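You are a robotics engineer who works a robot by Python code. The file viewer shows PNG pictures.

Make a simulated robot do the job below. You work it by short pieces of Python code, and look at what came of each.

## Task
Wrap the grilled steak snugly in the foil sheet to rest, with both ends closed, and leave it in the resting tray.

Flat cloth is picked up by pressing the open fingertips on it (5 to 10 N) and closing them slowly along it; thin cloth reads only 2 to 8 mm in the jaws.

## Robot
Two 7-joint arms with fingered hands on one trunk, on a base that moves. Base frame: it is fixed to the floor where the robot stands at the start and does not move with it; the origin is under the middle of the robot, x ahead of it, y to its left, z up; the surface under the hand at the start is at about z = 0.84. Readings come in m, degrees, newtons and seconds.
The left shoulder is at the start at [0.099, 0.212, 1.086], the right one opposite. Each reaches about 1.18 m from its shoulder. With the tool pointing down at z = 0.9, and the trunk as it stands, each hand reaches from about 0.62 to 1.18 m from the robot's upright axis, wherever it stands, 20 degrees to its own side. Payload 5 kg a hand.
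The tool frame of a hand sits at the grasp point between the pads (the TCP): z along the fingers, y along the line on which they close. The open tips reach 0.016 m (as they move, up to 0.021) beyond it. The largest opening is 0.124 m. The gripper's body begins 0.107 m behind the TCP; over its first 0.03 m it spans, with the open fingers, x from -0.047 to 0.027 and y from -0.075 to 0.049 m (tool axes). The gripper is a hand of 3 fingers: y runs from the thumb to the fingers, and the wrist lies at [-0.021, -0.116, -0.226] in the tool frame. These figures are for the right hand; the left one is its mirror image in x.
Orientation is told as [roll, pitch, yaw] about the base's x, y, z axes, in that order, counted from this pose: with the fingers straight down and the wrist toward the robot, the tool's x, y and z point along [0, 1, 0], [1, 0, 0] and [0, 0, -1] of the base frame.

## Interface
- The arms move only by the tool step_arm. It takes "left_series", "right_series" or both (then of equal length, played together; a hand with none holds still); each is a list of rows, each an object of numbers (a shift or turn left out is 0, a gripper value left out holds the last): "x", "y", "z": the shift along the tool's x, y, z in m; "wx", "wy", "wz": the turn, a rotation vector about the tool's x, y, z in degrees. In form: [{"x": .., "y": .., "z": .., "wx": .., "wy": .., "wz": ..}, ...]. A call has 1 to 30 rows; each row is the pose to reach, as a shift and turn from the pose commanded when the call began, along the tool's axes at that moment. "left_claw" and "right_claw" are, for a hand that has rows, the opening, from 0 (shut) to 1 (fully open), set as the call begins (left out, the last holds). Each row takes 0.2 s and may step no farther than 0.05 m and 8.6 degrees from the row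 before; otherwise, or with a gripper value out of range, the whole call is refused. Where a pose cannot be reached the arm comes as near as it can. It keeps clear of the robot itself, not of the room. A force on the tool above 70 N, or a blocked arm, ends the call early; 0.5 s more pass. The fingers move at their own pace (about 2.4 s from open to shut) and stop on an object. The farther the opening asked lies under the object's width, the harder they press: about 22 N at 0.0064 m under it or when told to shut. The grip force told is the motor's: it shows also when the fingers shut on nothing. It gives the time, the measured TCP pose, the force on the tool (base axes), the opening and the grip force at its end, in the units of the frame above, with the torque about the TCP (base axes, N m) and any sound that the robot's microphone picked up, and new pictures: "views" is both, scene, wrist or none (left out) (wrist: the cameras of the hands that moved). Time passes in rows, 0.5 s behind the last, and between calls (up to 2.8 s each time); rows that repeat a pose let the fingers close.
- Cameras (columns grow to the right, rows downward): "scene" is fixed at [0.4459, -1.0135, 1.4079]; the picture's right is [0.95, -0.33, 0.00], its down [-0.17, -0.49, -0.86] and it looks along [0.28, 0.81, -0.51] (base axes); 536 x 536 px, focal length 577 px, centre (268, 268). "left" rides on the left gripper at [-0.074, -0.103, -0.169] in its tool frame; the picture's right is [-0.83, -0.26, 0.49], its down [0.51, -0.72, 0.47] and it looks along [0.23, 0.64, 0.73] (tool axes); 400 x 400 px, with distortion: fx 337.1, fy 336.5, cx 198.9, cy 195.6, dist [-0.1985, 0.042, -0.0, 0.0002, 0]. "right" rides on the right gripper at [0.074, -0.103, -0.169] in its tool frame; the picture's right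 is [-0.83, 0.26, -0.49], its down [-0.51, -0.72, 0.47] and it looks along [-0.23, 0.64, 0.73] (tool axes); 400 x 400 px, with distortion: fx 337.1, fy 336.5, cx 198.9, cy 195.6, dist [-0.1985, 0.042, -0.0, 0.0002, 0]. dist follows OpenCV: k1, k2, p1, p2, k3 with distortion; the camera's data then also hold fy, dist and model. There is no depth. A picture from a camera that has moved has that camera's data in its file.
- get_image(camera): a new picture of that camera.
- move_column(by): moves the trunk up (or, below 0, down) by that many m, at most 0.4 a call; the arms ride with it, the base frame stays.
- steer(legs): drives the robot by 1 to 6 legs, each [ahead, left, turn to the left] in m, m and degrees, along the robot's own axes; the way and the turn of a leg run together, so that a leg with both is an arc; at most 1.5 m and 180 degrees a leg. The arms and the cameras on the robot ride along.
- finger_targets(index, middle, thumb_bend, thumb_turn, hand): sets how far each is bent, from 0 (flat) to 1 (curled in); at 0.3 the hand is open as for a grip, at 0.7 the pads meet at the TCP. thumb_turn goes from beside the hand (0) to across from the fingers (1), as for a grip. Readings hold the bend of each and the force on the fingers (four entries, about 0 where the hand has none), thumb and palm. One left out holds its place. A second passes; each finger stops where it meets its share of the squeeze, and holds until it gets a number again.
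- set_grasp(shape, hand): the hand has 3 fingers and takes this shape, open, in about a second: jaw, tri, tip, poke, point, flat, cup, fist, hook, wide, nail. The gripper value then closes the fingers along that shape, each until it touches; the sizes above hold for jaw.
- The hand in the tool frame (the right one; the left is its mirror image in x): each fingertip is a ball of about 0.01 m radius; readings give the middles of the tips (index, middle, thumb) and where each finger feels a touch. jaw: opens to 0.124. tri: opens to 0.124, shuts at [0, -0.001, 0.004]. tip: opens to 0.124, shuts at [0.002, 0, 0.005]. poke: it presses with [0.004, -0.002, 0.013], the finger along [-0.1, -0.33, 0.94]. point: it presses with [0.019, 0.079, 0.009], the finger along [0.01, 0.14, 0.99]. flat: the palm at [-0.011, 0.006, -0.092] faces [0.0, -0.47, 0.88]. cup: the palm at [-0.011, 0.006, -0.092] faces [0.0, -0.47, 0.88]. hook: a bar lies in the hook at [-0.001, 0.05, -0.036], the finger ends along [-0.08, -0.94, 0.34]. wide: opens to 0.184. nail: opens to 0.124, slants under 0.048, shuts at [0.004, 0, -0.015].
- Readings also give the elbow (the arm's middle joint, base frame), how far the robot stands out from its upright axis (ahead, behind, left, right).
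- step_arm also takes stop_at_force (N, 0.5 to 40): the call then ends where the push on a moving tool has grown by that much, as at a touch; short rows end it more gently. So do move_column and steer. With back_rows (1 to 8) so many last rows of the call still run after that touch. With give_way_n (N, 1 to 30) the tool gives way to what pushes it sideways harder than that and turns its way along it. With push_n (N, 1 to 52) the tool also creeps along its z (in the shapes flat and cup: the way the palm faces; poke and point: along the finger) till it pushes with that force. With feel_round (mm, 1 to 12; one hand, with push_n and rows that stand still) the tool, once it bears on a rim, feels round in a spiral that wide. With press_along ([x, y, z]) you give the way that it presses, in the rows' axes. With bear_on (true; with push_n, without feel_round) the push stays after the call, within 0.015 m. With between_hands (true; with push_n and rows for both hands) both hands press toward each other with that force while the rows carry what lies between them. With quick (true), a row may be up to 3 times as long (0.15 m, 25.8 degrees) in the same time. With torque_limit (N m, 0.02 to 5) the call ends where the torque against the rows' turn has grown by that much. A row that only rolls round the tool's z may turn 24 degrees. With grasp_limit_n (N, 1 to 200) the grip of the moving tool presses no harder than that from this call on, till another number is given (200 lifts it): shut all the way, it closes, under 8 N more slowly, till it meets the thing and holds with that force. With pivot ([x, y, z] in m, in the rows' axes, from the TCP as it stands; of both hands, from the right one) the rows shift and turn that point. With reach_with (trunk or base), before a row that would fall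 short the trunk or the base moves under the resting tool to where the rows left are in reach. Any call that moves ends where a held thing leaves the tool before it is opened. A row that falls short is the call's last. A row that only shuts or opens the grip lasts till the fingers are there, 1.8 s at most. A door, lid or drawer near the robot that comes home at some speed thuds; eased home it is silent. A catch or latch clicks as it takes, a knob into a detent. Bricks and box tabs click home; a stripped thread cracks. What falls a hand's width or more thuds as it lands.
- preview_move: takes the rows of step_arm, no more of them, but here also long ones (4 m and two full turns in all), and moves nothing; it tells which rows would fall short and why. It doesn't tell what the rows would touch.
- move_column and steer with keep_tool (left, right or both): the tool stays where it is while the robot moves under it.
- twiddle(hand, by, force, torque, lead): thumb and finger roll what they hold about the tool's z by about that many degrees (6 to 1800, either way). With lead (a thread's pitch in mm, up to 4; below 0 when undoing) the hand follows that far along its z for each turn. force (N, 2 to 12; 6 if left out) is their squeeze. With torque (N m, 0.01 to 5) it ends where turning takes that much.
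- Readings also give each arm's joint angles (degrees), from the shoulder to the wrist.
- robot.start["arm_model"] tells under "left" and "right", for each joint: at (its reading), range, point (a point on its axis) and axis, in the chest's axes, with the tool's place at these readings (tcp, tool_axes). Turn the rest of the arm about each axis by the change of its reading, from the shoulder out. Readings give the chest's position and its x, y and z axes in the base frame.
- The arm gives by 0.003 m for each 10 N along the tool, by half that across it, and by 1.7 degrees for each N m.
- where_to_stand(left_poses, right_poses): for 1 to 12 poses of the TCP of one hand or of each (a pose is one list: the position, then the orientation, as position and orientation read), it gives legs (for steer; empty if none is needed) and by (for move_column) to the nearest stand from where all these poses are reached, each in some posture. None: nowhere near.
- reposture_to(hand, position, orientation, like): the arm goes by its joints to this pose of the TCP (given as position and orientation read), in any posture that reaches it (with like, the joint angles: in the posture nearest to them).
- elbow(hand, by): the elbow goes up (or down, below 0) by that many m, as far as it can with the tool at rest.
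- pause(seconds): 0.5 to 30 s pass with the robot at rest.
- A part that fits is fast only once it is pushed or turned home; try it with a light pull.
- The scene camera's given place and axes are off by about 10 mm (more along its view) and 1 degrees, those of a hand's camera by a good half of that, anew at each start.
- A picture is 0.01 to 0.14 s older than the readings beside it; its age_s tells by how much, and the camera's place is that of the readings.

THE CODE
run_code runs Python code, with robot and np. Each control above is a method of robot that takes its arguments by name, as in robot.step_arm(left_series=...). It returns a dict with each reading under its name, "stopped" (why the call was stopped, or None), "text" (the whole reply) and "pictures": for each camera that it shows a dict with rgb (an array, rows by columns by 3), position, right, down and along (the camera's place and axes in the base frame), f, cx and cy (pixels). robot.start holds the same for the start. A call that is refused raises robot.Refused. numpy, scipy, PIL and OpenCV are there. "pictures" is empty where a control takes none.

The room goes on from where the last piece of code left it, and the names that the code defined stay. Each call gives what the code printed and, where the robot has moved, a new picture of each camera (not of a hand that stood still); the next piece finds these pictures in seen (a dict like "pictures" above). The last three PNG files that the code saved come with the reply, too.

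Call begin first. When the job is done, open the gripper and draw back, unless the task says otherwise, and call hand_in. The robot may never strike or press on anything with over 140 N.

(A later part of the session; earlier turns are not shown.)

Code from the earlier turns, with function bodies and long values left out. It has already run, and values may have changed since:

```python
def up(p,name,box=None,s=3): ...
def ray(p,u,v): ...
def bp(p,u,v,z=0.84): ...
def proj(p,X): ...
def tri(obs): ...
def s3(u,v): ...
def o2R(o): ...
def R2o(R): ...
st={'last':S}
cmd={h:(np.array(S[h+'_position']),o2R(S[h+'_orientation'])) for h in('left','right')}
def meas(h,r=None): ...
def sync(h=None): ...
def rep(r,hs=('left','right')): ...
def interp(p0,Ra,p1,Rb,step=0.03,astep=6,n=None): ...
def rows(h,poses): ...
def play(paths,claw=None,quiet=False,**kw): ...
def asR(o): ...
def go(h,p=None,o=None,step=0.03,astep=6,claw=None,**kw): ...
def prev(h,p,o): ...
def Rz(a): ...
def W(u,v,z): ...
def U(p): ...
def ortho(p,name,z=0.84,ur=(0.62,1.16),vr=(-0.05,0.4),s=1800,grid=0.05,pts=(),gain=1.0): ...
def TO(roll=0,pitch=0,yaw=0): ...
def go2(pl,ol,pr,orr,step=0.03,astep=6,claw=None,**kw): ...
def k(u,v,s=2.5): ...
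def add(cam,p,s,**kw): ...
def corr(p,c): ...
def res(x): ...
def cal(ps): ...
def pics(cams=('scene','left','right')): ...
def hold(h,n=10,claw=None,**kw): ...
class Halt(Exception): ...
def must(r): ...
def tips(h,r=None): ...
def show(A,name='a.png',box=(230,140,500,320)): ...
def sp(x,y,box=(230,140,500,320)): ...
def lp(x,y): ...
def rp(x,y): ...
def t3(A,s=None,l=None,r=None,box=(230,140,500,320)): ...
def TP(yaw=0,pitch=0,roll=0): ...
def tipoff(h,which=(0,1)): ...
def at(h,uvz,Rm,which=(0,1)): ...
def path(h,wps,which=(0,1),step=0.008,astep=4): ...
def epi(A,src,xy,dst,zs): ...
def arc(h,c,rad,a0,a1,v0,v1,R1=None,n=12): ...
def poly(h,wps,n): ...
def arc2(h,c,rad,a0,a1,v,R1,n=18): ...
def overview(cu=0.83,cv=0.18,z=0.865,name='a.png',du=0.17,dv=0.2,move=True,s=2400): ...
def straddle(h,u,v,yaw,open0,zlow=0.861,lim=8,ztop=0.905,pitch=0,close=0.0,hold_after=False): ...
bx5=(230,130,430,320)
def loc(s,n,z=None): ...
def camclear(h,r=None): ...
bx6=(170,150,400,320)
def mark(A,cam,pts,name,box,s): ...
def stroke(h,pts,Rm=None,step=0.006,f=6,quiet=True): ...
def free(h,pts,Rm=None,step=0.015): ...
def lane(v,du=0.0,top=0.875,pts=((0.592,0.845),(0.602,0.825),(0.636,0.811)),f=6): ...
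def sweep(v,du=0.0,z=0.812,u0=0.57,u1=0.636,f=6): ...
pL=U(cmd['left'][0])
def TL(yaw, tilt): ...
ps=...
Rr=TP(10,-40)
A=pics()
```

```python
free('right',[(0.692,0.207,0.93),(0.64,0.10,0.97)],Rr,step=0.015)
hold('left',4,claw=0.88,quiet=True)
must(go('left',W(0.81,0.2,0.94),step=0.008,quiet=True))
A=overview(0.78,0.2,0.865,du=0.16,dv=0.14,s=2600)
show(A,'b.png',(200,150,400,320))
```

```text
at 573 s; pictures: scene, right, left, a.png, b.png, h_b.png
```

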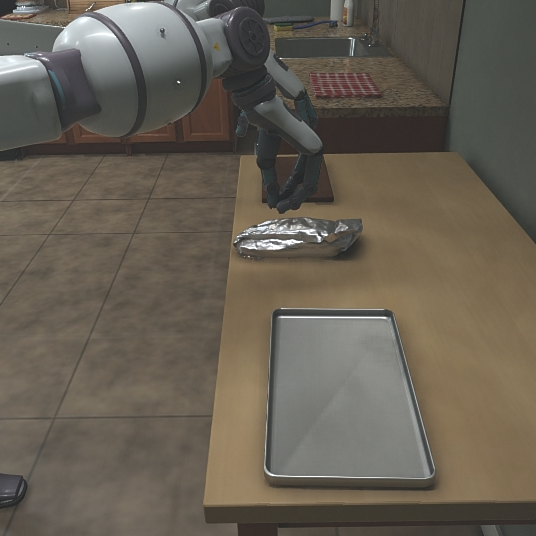

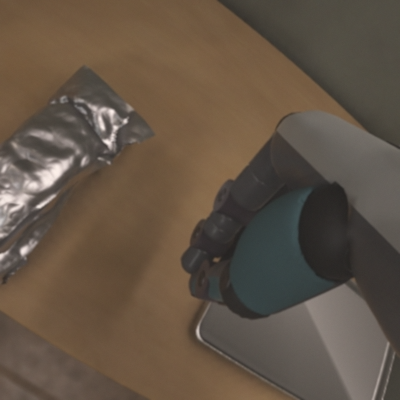

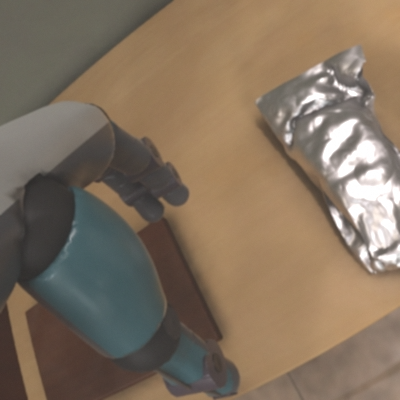

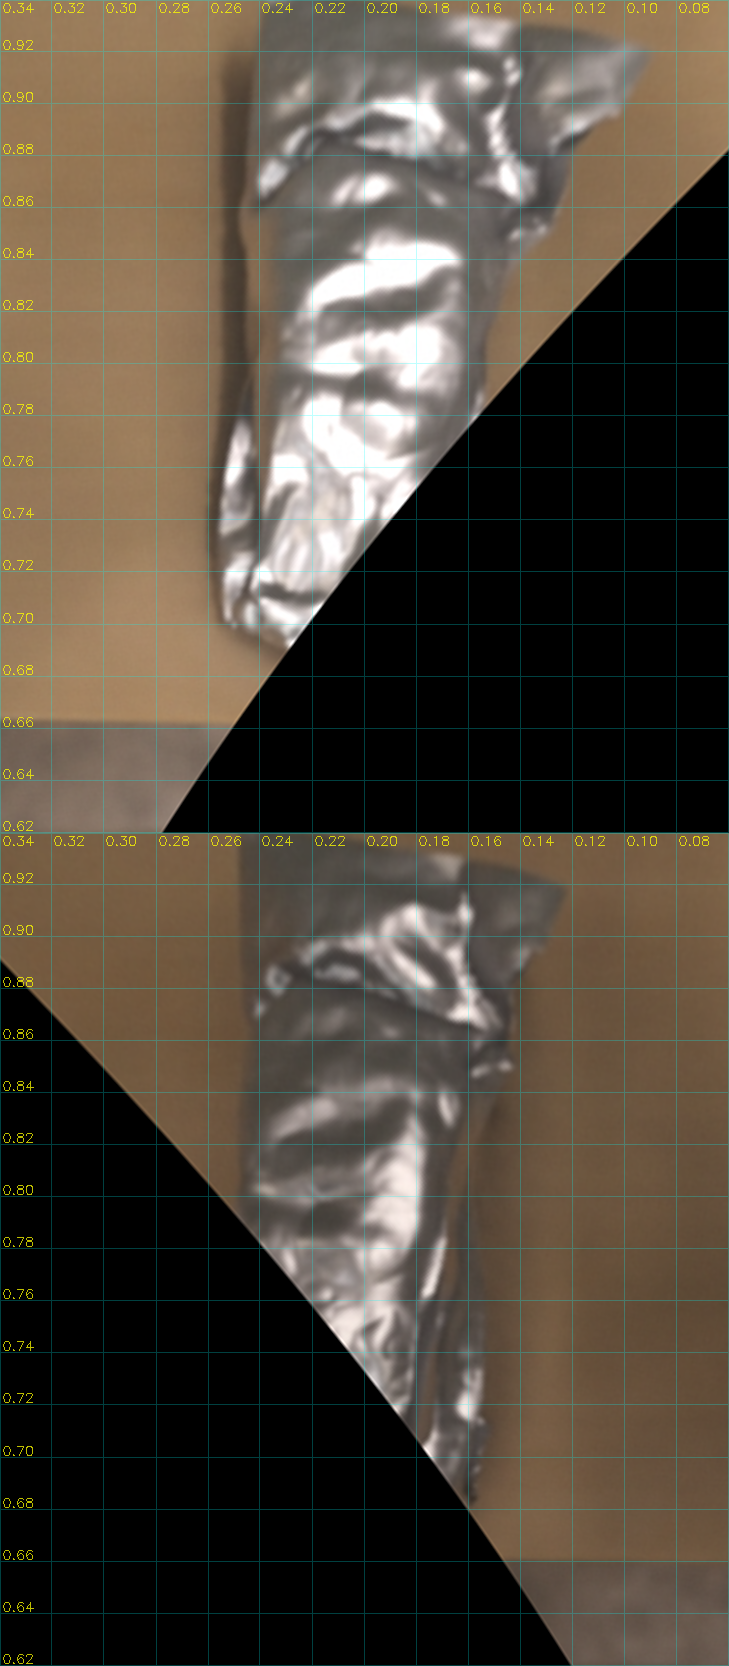

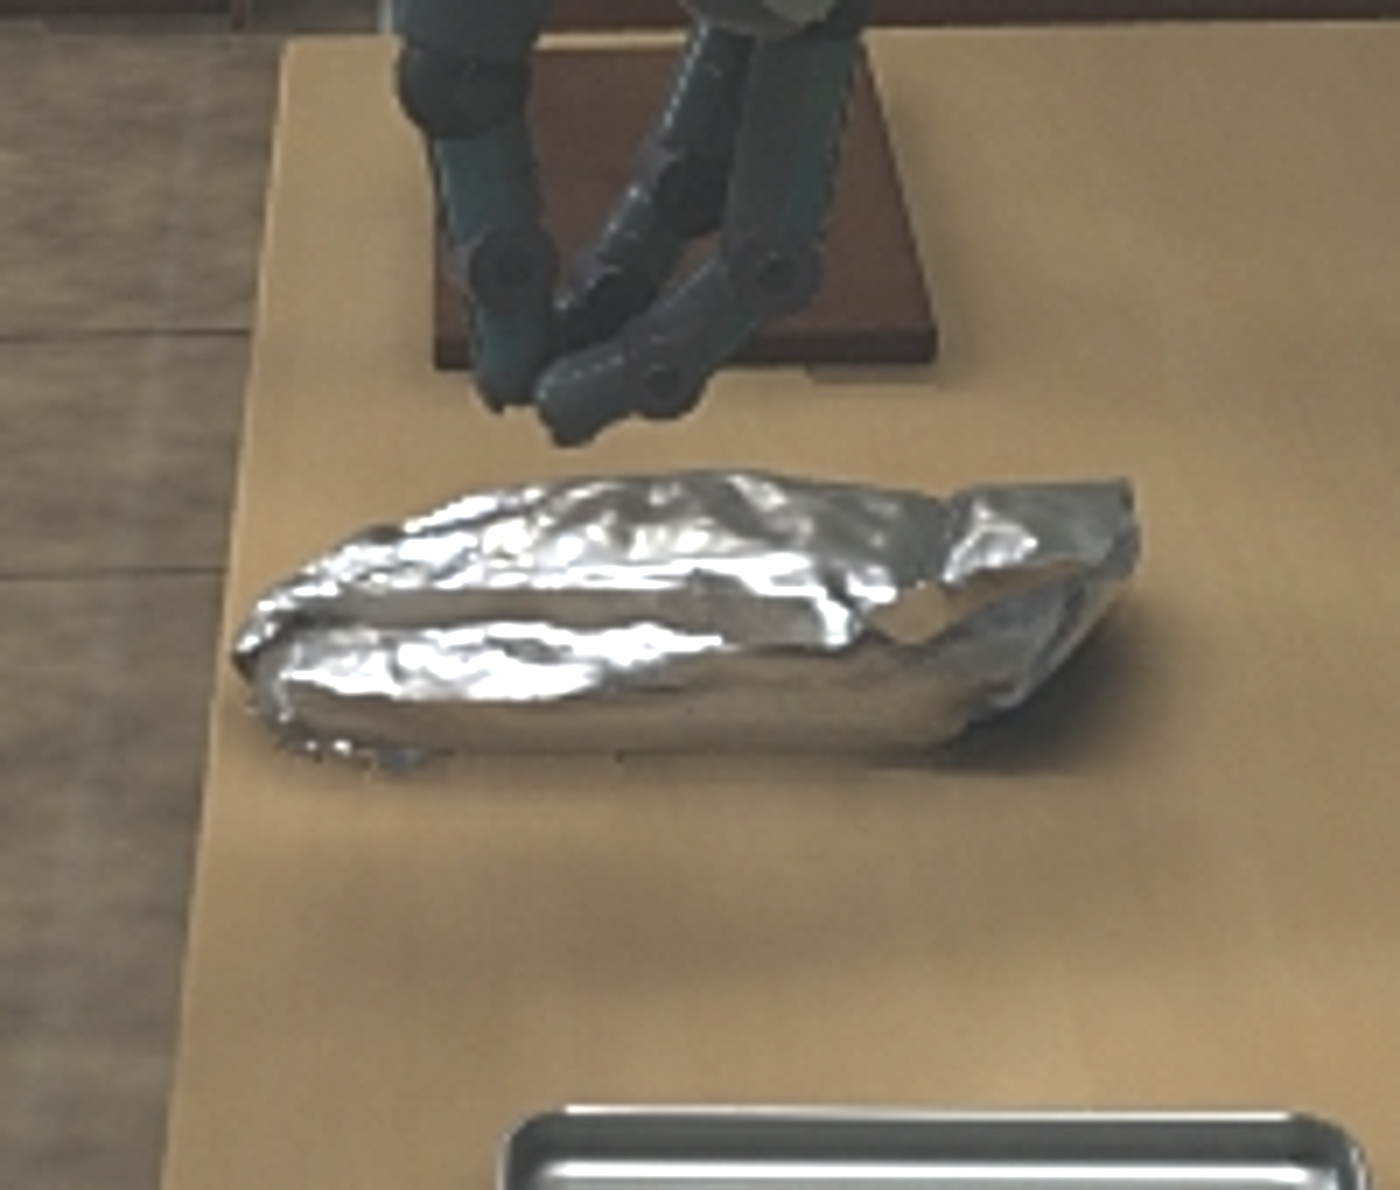

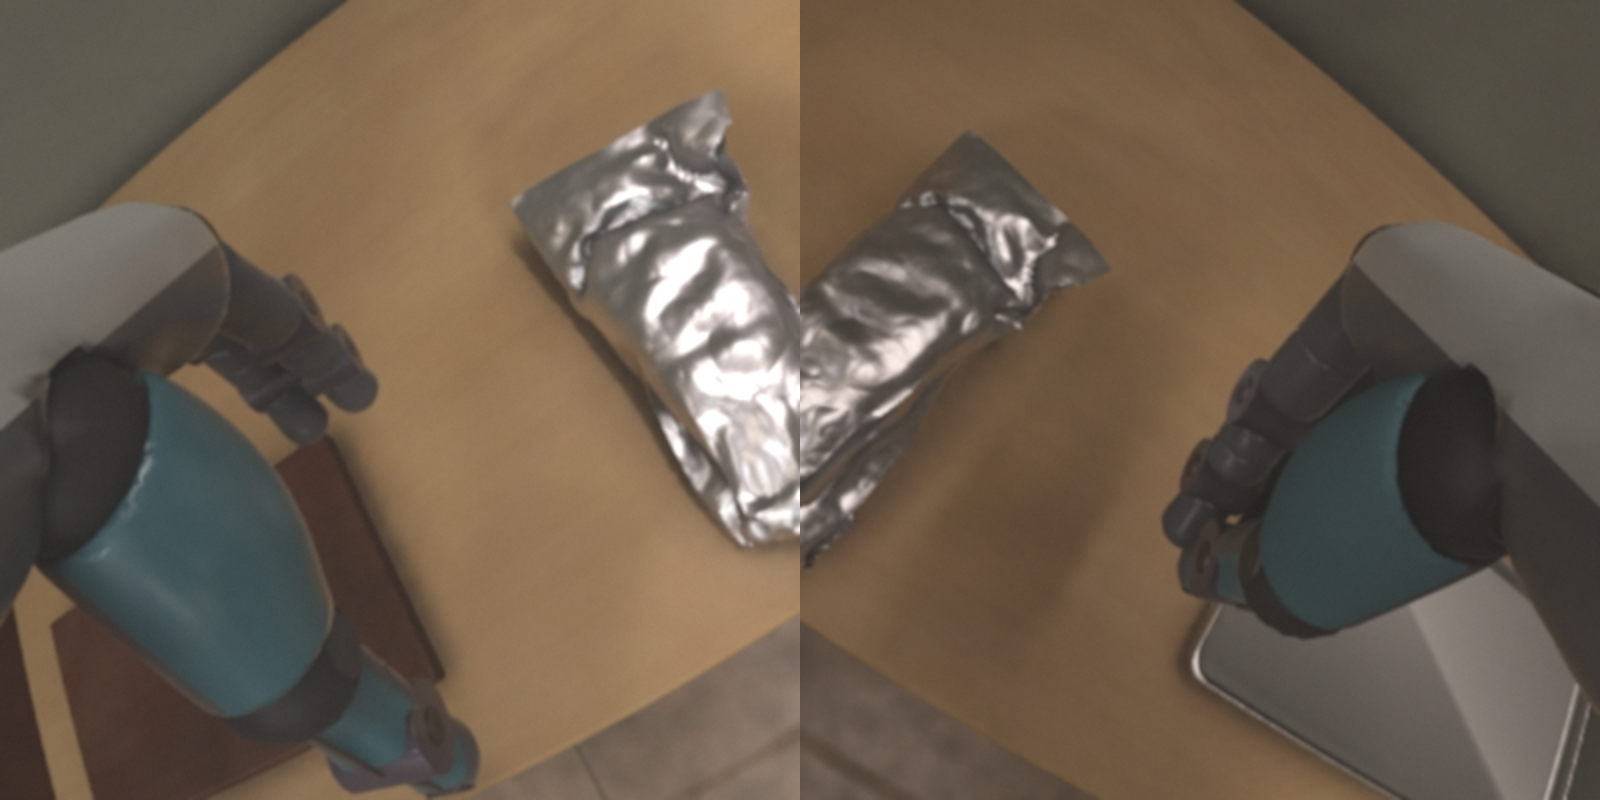

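```python
must(go('right',W(0.70,-0.02,1.02),TP(15,0),quiet=True))
must(go('left',W(0.74,0.206,0.96),TP(-90,0),claw=0.96,quiet=True))
r=straddle('left',0.74,0.206,-90,0.96,lim=10,ztop=0.91)
r=straddle('left',0.702,0.208,-90,0.96,lim=10,ztop=0.91,hold_after=True)
A=pics(); show(A,'b.png',(200,150,400,320))
```

```text
left p [0.7677, -0.0341, 0.8621] o [-0.1, 0.2, -107.5] F [-1.0, 0.4, 0.4] gap 0.0636 gf 0.1 ff [0.0, 0.6, 0.0, 0.1, 0.1, 0.0]
[0.7325 0.1628 0.757  0.1655 0.7405 0.2477]
left p [0.7318, -0.0189, 0.8631] o [-0.2, 0.1, -107.6] F [-0.4, -0.9, 0.3] gap 0.0339 gf 7.8 ff [0.1, 0.2, 0.1, 0.1, 0.0, 0.1]
[0.6938 0.1904 0.7169 0.1872 0.7024 0.2503]
at 598 s; pictures: scene, right, left, b.png, h_b.png
```

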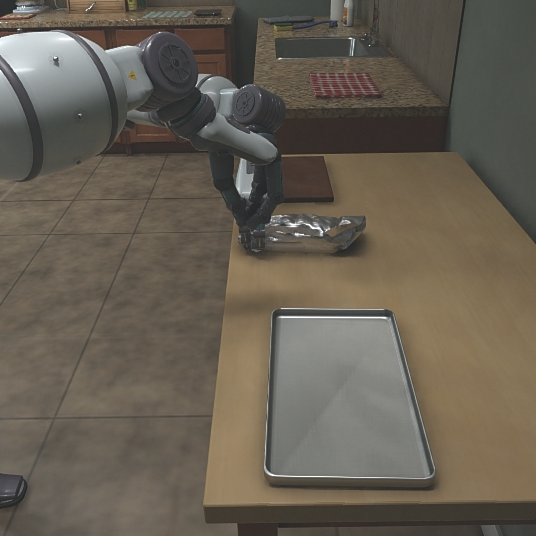

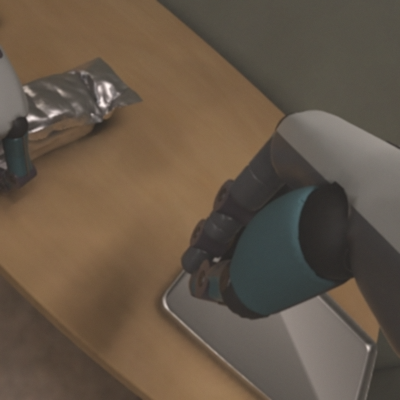

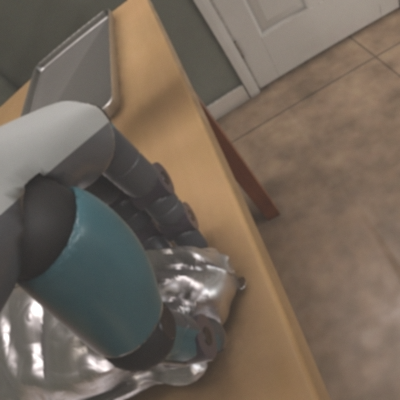

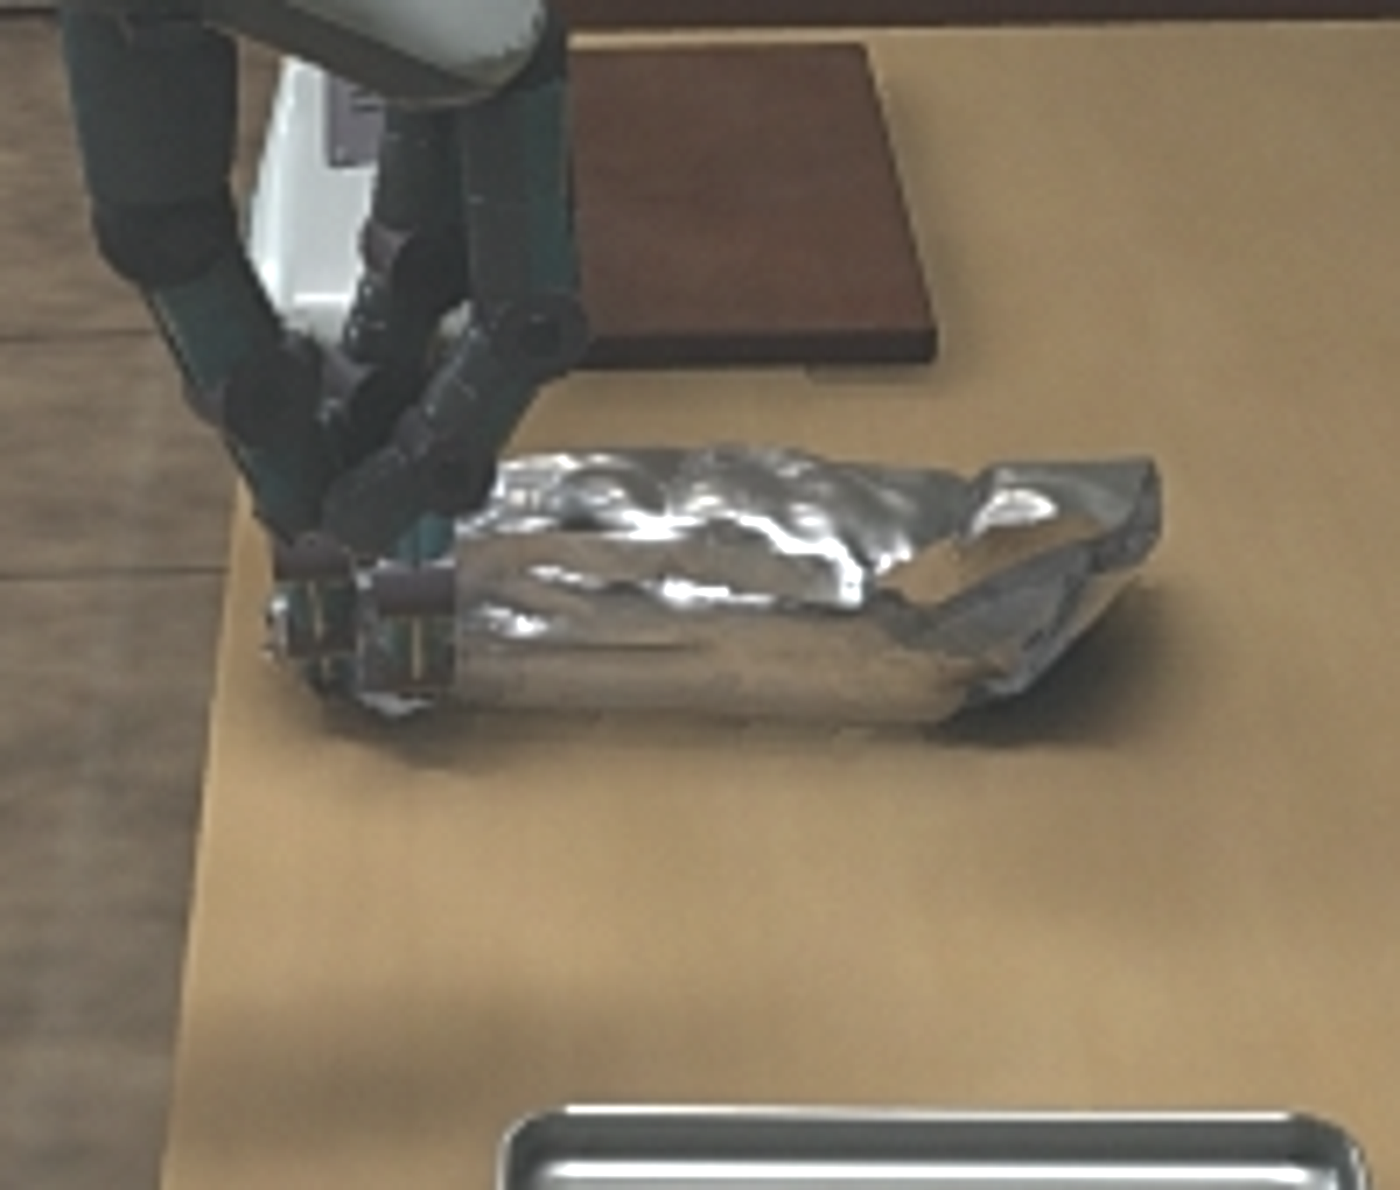

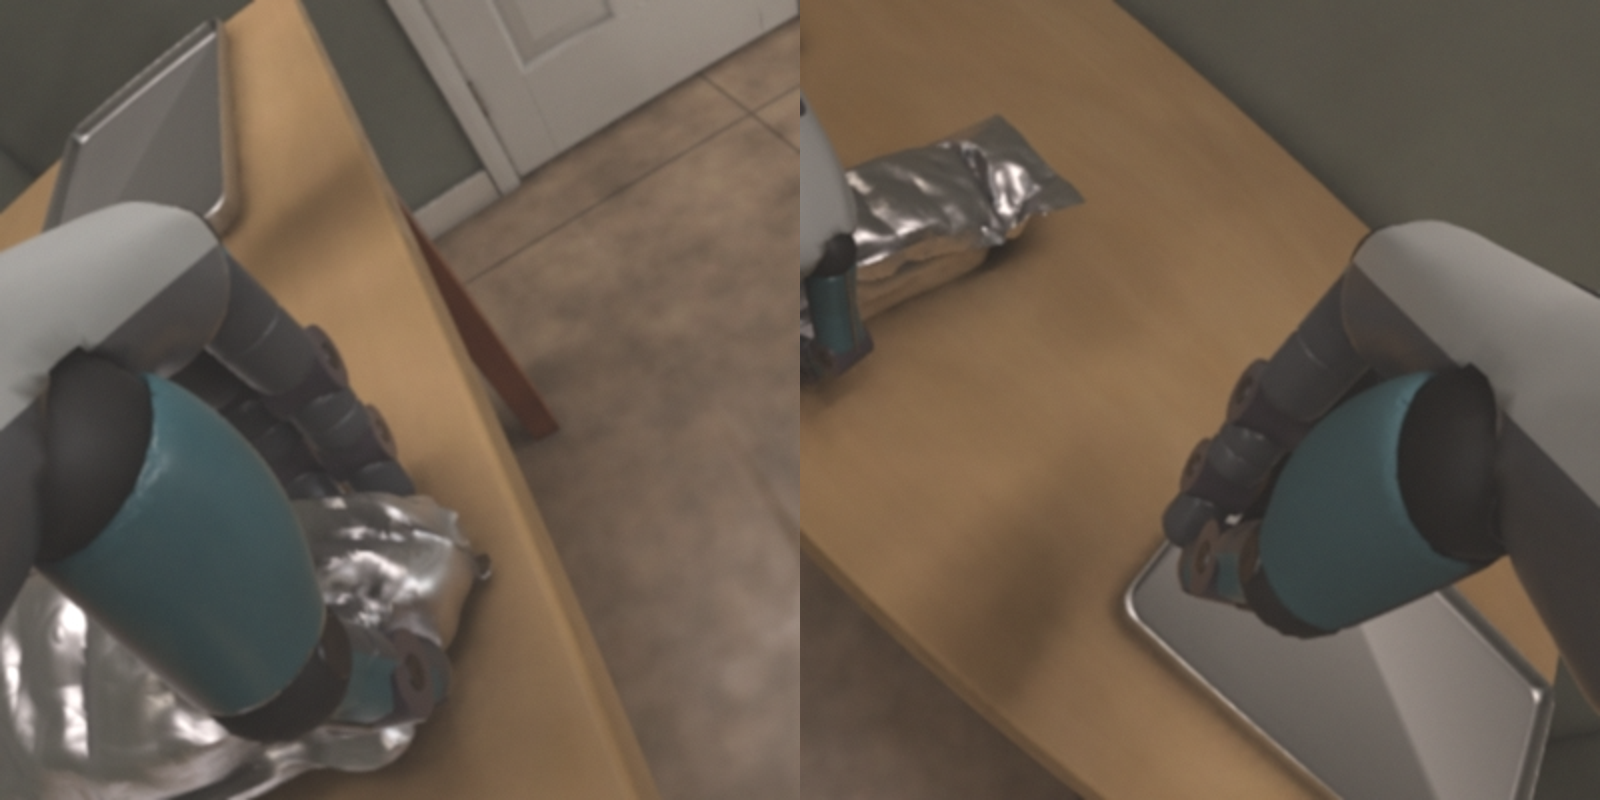

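```python
def squeeze(h,u,v,yaw,open0,zlow=0.861,lim=10,ztop=0.905,pitch=0,close=0.2,keep=False):
    Rm=TP(yaw,pitch)
    must(go(h,W(u,v,ztop),Rm,claw=open0,step=0.02,quiet=True))
    hold(h,2,quiet=True)
    r=go(h,W(u,v,zlow),step=0.005,stop_at_force=7,quiet=True)
    r=hold(h,7,claw=close,grasp_limit_n=lim,quiet=True)
    for i in range(3):
        if r[h+'_finger_force']>0.6*min(lim,20): break
        r=hold(h,4,quiet=True)
    rep(r,[h]);print(tips(h)[:,:2].ravel())
    if not keep:
        hold(h,4,claw=open0,quiet=True);go(h,W(u,v,ztop),step=0.008,quiet=True)
    return r
hold('left',4,claw=0.85,quiet=True); go('left',W(0.702,0.21,0.905),step=0.008,quiet=True)
must(go('right',W(0.70,-0.04,1.08),TP(15,10),quiet=True))
squeeze('left',0.733,0.218,-90,0.9)
squeeze('left',0.768,0.215,-90,0.9)
A=overview(0.76,0.21,0.865,du=0.18,dv=0.12,s=2400)
show(A,'b.png',(200,150,400,320))
```

```text
left p [0.7647, -0.0196, 0.8629] o [-0.2, 0.2, -107.7] F [0.4, 0.1, -0.6] gap 0.0514 gf 9.7 ff [0.7, 0.5, 0.0, 0.0, 0.5, 0.1]
[0.7253 0.1857 0.7491 0.1816 0.7334 0.2582]
left p [0.797, -0.0342, 0.8637] o [-0.1, 0.1, -107.5] F [-0.2, -0.3, 0.5] gap 0.0657 gf 10.3 ff [0.3, 0.4, 0.0, 0.1, 1.2, 0.0]
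[0.7602 0.1772 0.7846 0.175  0.7688 0.2648]
at 628 s; pictures: scene, right, left, a.png, b.png, h_b.png
```

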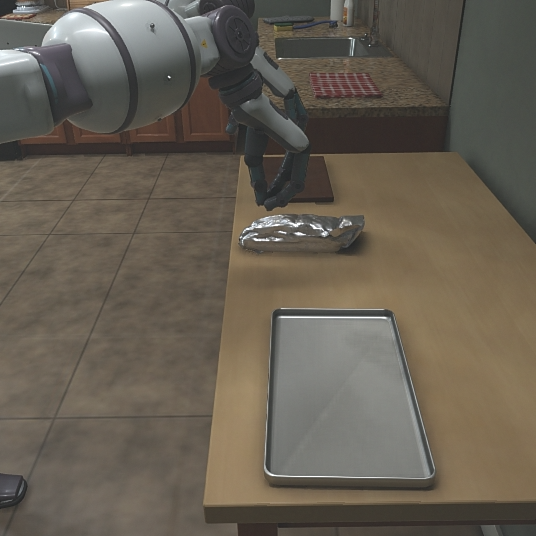

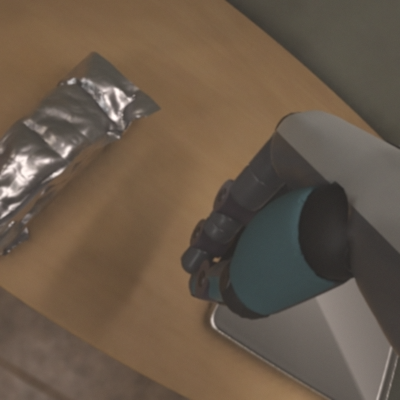

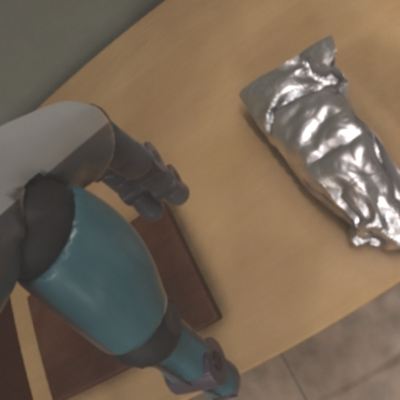

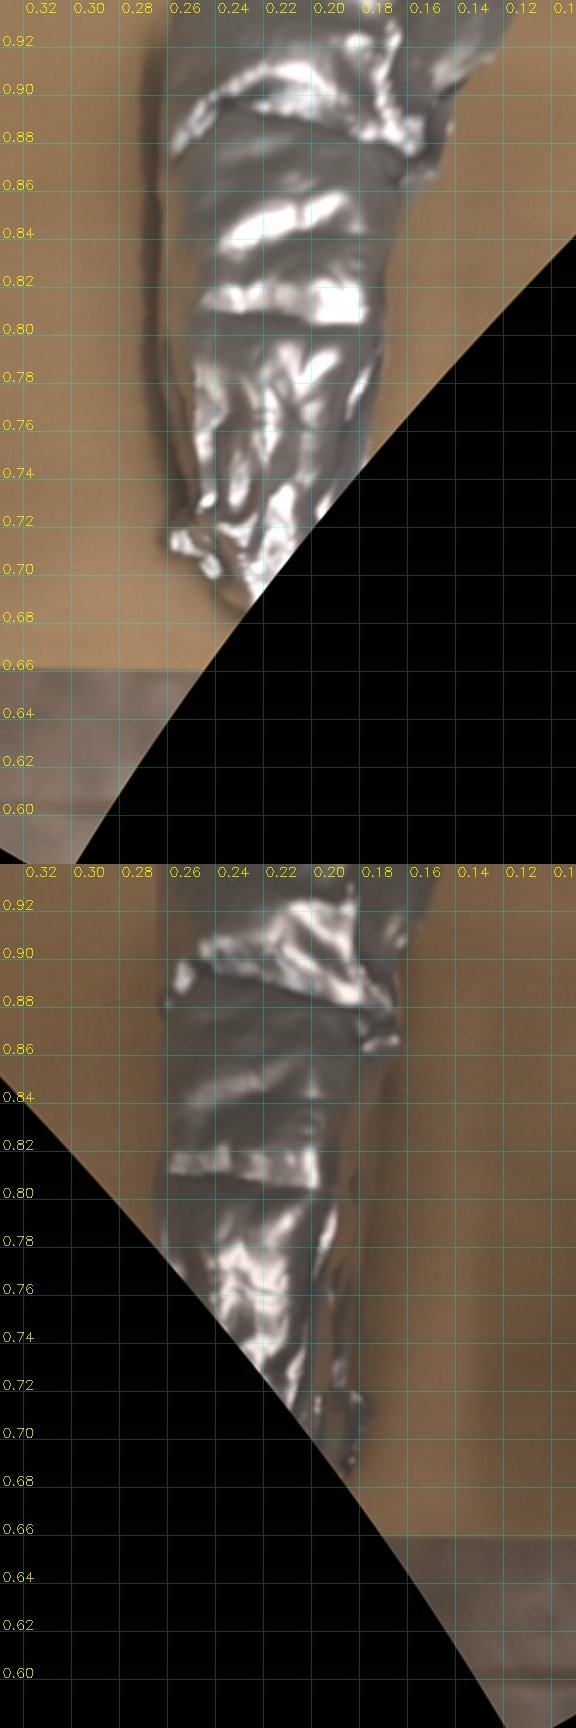

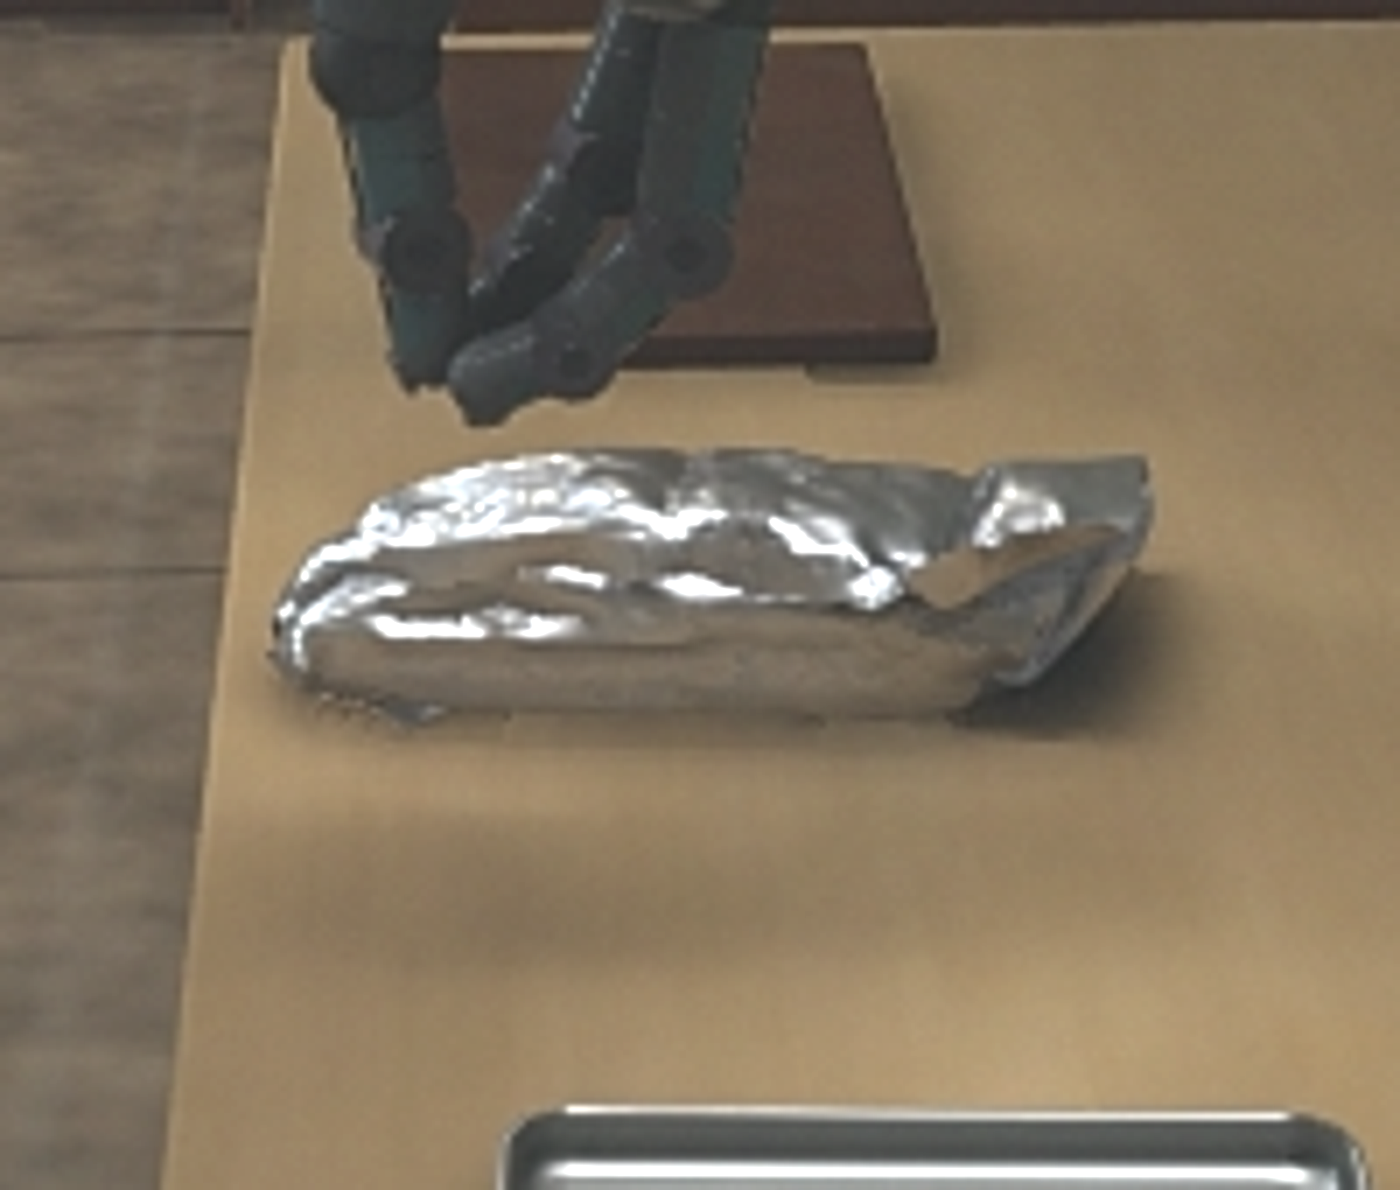

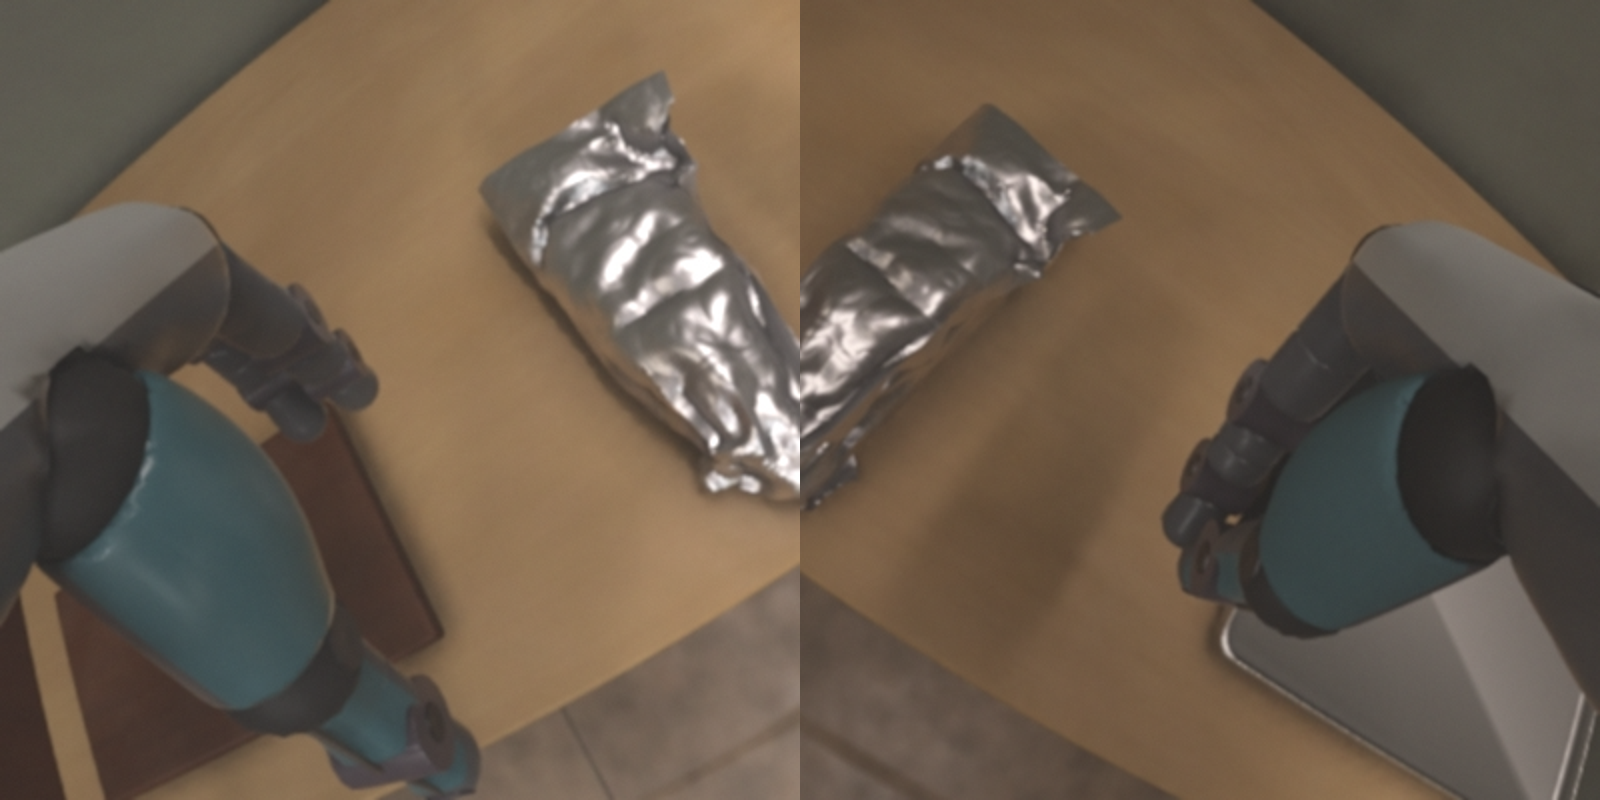

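```python
must(go('right',W(0.66,-0.15,1.08),TP(10,0),quiet=True))
must(go('left',W(0.795,0.22,0.97),TP(0,0),quiet=True))
for y in (45,70,90):
    print(y); prev('left',W(0.795,0.22,0.87),TP(y,0))
print(camclear('left'), st['last']['left_joint angles'] if 'left_joint angles' in st['last'] else [k for k in st['last']])
```

```text
45
70
90
cam along -0.068 off 0.088 | wrist [0.6815 0.2397 1.1988] elbow [0.4069 0.5752 1.1077] [98.1, 24.9, -66.6, 86.1, 41.5, -81.8, 54.2]
at 634 s; pictures: scene, right, left
```

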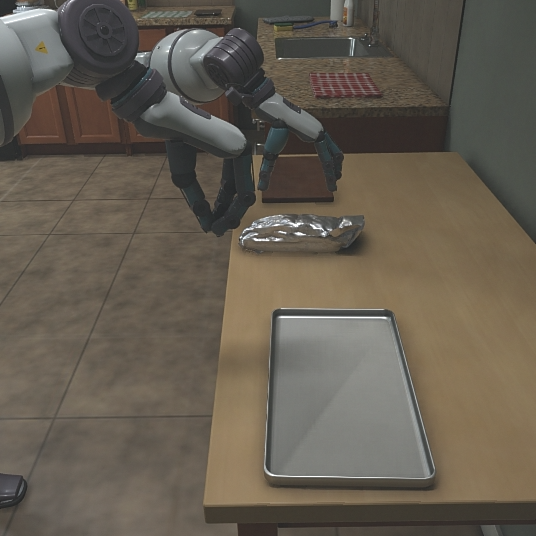

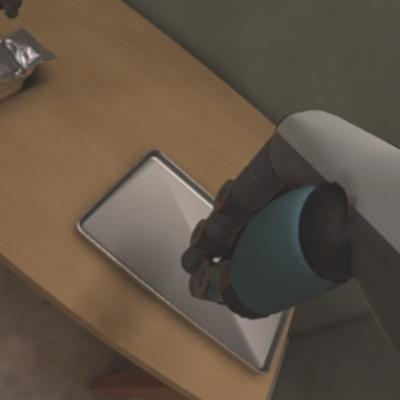

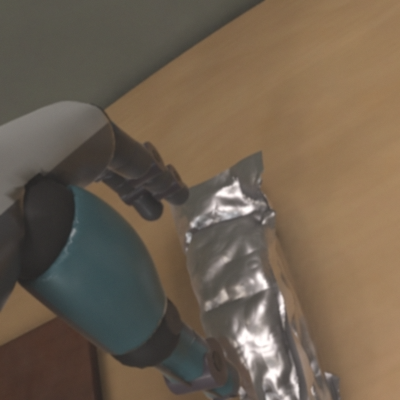

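```python
for y in (45,70,90):
    print(y,prev('left',W(0.795,0.22,0.87),TP(y,0))[:400])
for y in (90,):
    print('R',y,prev('right',W(0.795,0.22,0.87),TP(y,0))[:400])
```

```text
45 every row is in reach
left fingertips at the last pose, as now bent (base frame): [[0.885, -0.014, 0.866], [0.875, 0.008, 0.866], [0.764, -0.068, 0.868]]
70 every row is in reach
left fingertips at the last pose, as now bent (base frame): [[0.87, 0.01, 0.866], [0.851, 0.025, 0.866], [0.783, -0.09, 0.868]]
90 every row is in reach
left fingertips at the last pose, as now bent (base frame): [[0.851, 0.023, 0.866], [0.829, 0.031, 0.867], [0.804, -0.101, 0.868]]
R 90 every row is in reach
right fingertips at the last pose, as now bent (base frame): [[0.82, -0.029, 0.863], [0.842, -0.036, 0.863], [0.826, -0.044, 0.865]]
at 636 s; pictures: scene
```

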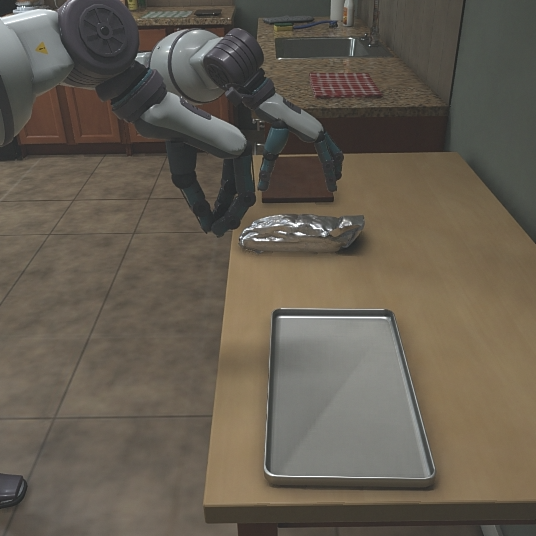

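```python
must(go('left',W(0.787,0.22,0.95),TP(90,0),claw=0.9,quiet=True)); print(camclear('left'))
r=squeeze('left',0.787,0.22,90,0.9,lim=25,close=0.3,keep=True)
r=hold('left',3)
r=go('left',W(0.787,0.22,0.878),step=0.003)
A=pics(); show(A,'b.png',(200,150,400,320))
```

```text
cam along -0.059 off 0.095 | wrist [0.7682 0.1025 1.1777] elbow [0.458  0.4203 1.2006]
left p [0.8162, -0.0349, 0.8633] o [0.1, -0.2, 72.4] F [-0.2, 0.6, 0.3] gap 0.0676 gf 21.8 ff [1.3, 1.0, 0.0, 0.0, 3.0, 0.1]
[0.7948 0.2644 0.7714 0.2603 0.7874 0.1708]
left p [0.8162, -0.0349, 0.8633] o [0.1, -0.2, 72.5] F [-0.3, -0.2, -0.8] gap 0.0676 gf 22.6 ff [1.3, 1.0, 0.0, 0.0, 3.0, 0.0]
left p [0.8158, -0.0342, 0.8804] o [0.2, -0.1, 72.4] F [0.9, 0.2, -2.5] gap 0.0676 gf 22.4 ff [1.2, 1.1, 0.0, 0.1, 2.7, 0.0]
at 650 s; pictures: scene, left, b.png, h_b.png
```

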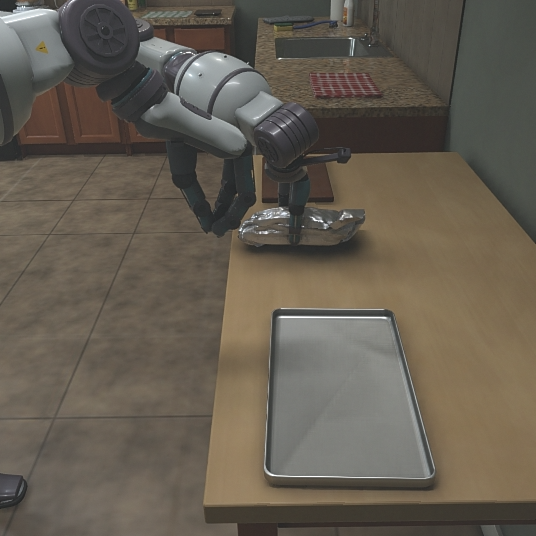

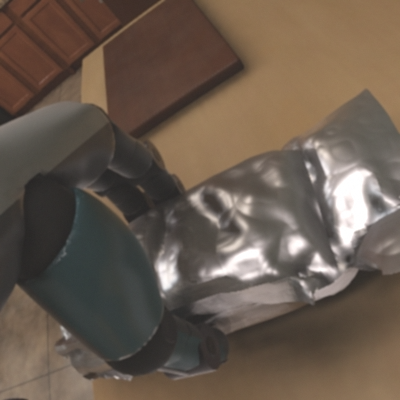

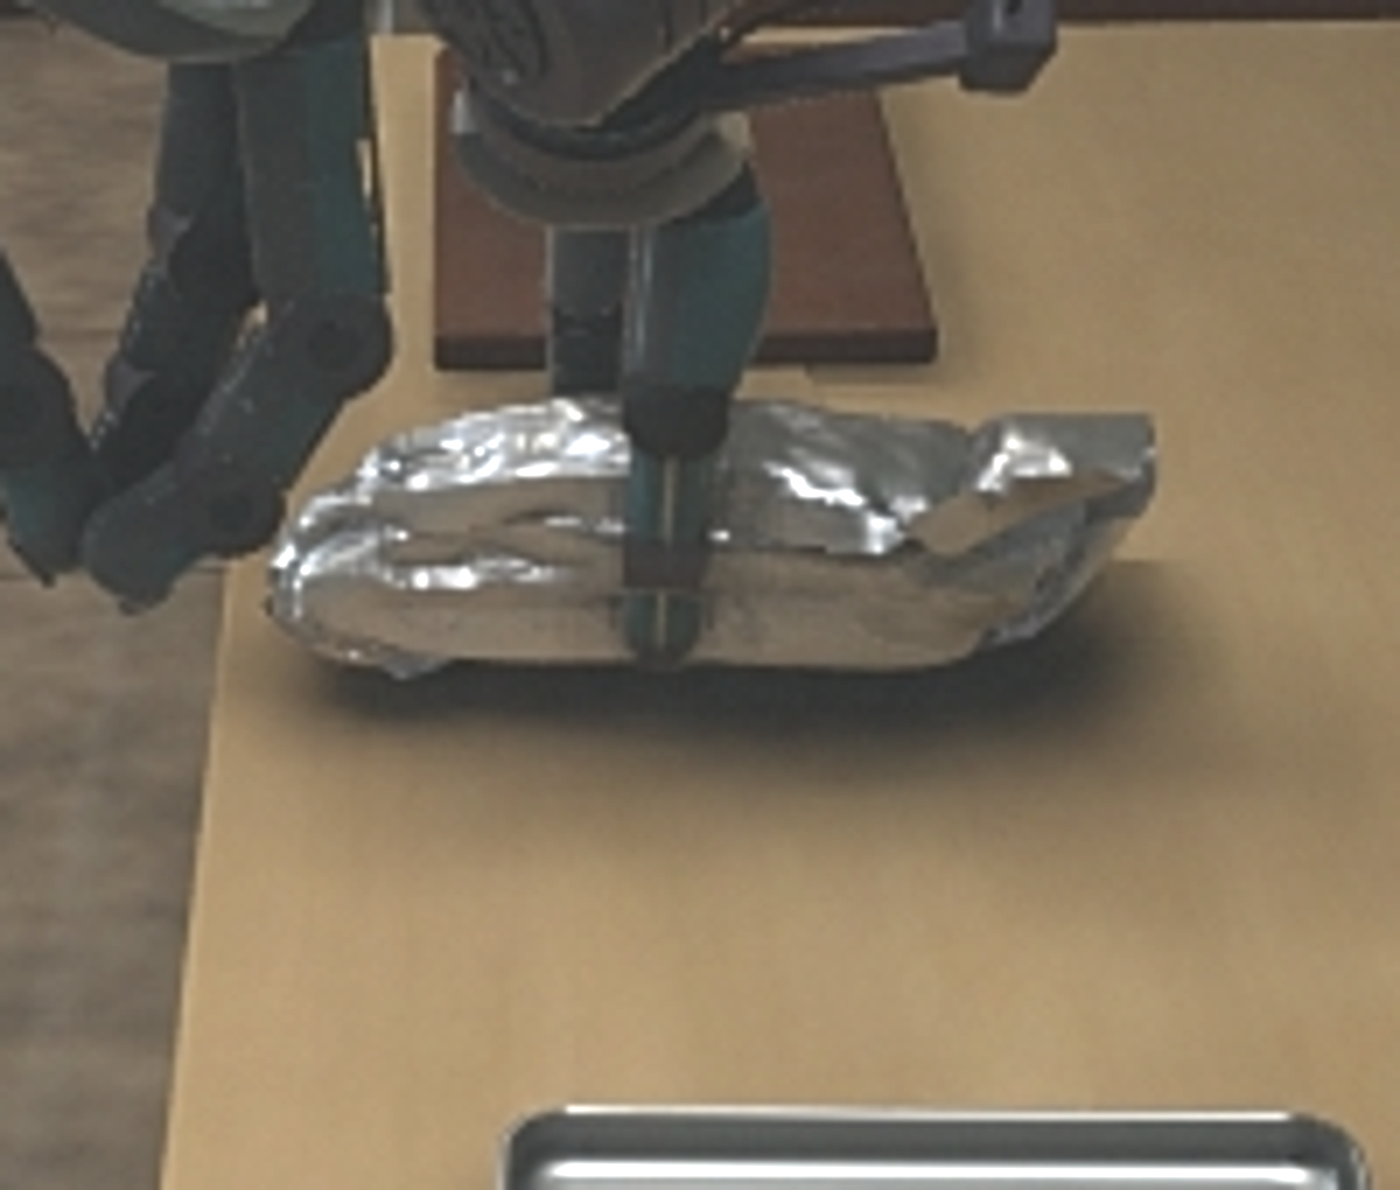

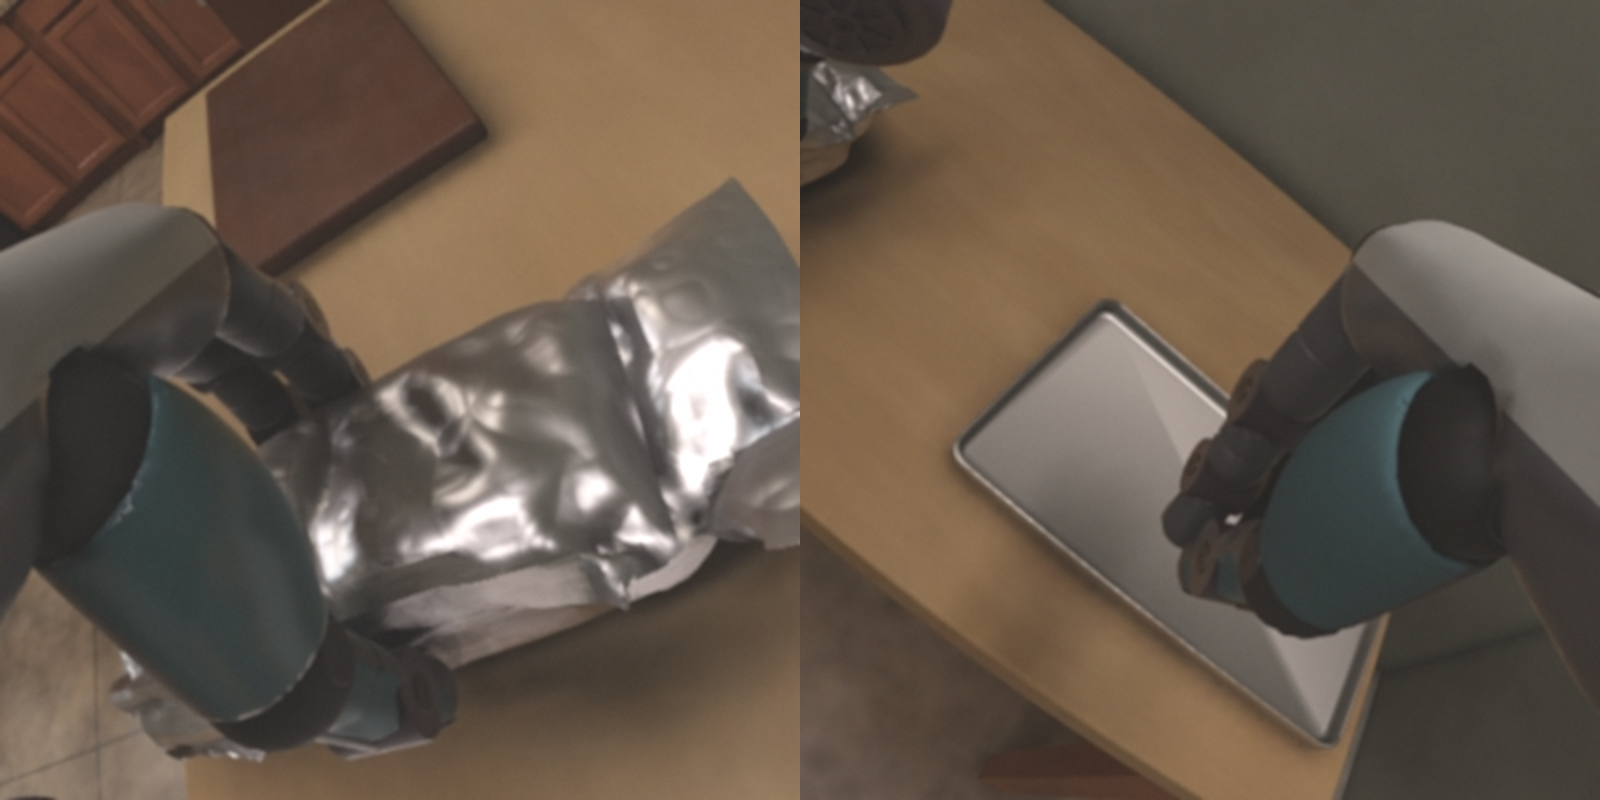

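```python
must(go('left',W(0.785,0.22,0.878),TP(0,0),astep=4,quiet=True))
r=must(go('left',W(0.76,0.205,0.878),TP(-90,0),astep=4,step=0.006)); print(camclear('left'))
must(go('right',W(0.52,0.08,0.93),TP(15,-45),quiet=True))
A=pics(); show(A,'b.png',bx6)
```

```text
left p [0.7874, -0.041, 0.8798] o [-0.3, -0.4, -107.7] F [0.0, -0.1, -3.2] gap 0.0671 gf 21.5 ff [0.8, 1.1, 0.0, 0.0, 1.8, 0.1]
cam along 0.062 off 0.093 | wrist [0.7831 0.322  1.1049] elbow [0.4214 0.5771 1.162 ]
at 665 s; pictures: scene, right, left, b.png, h_b.png
```

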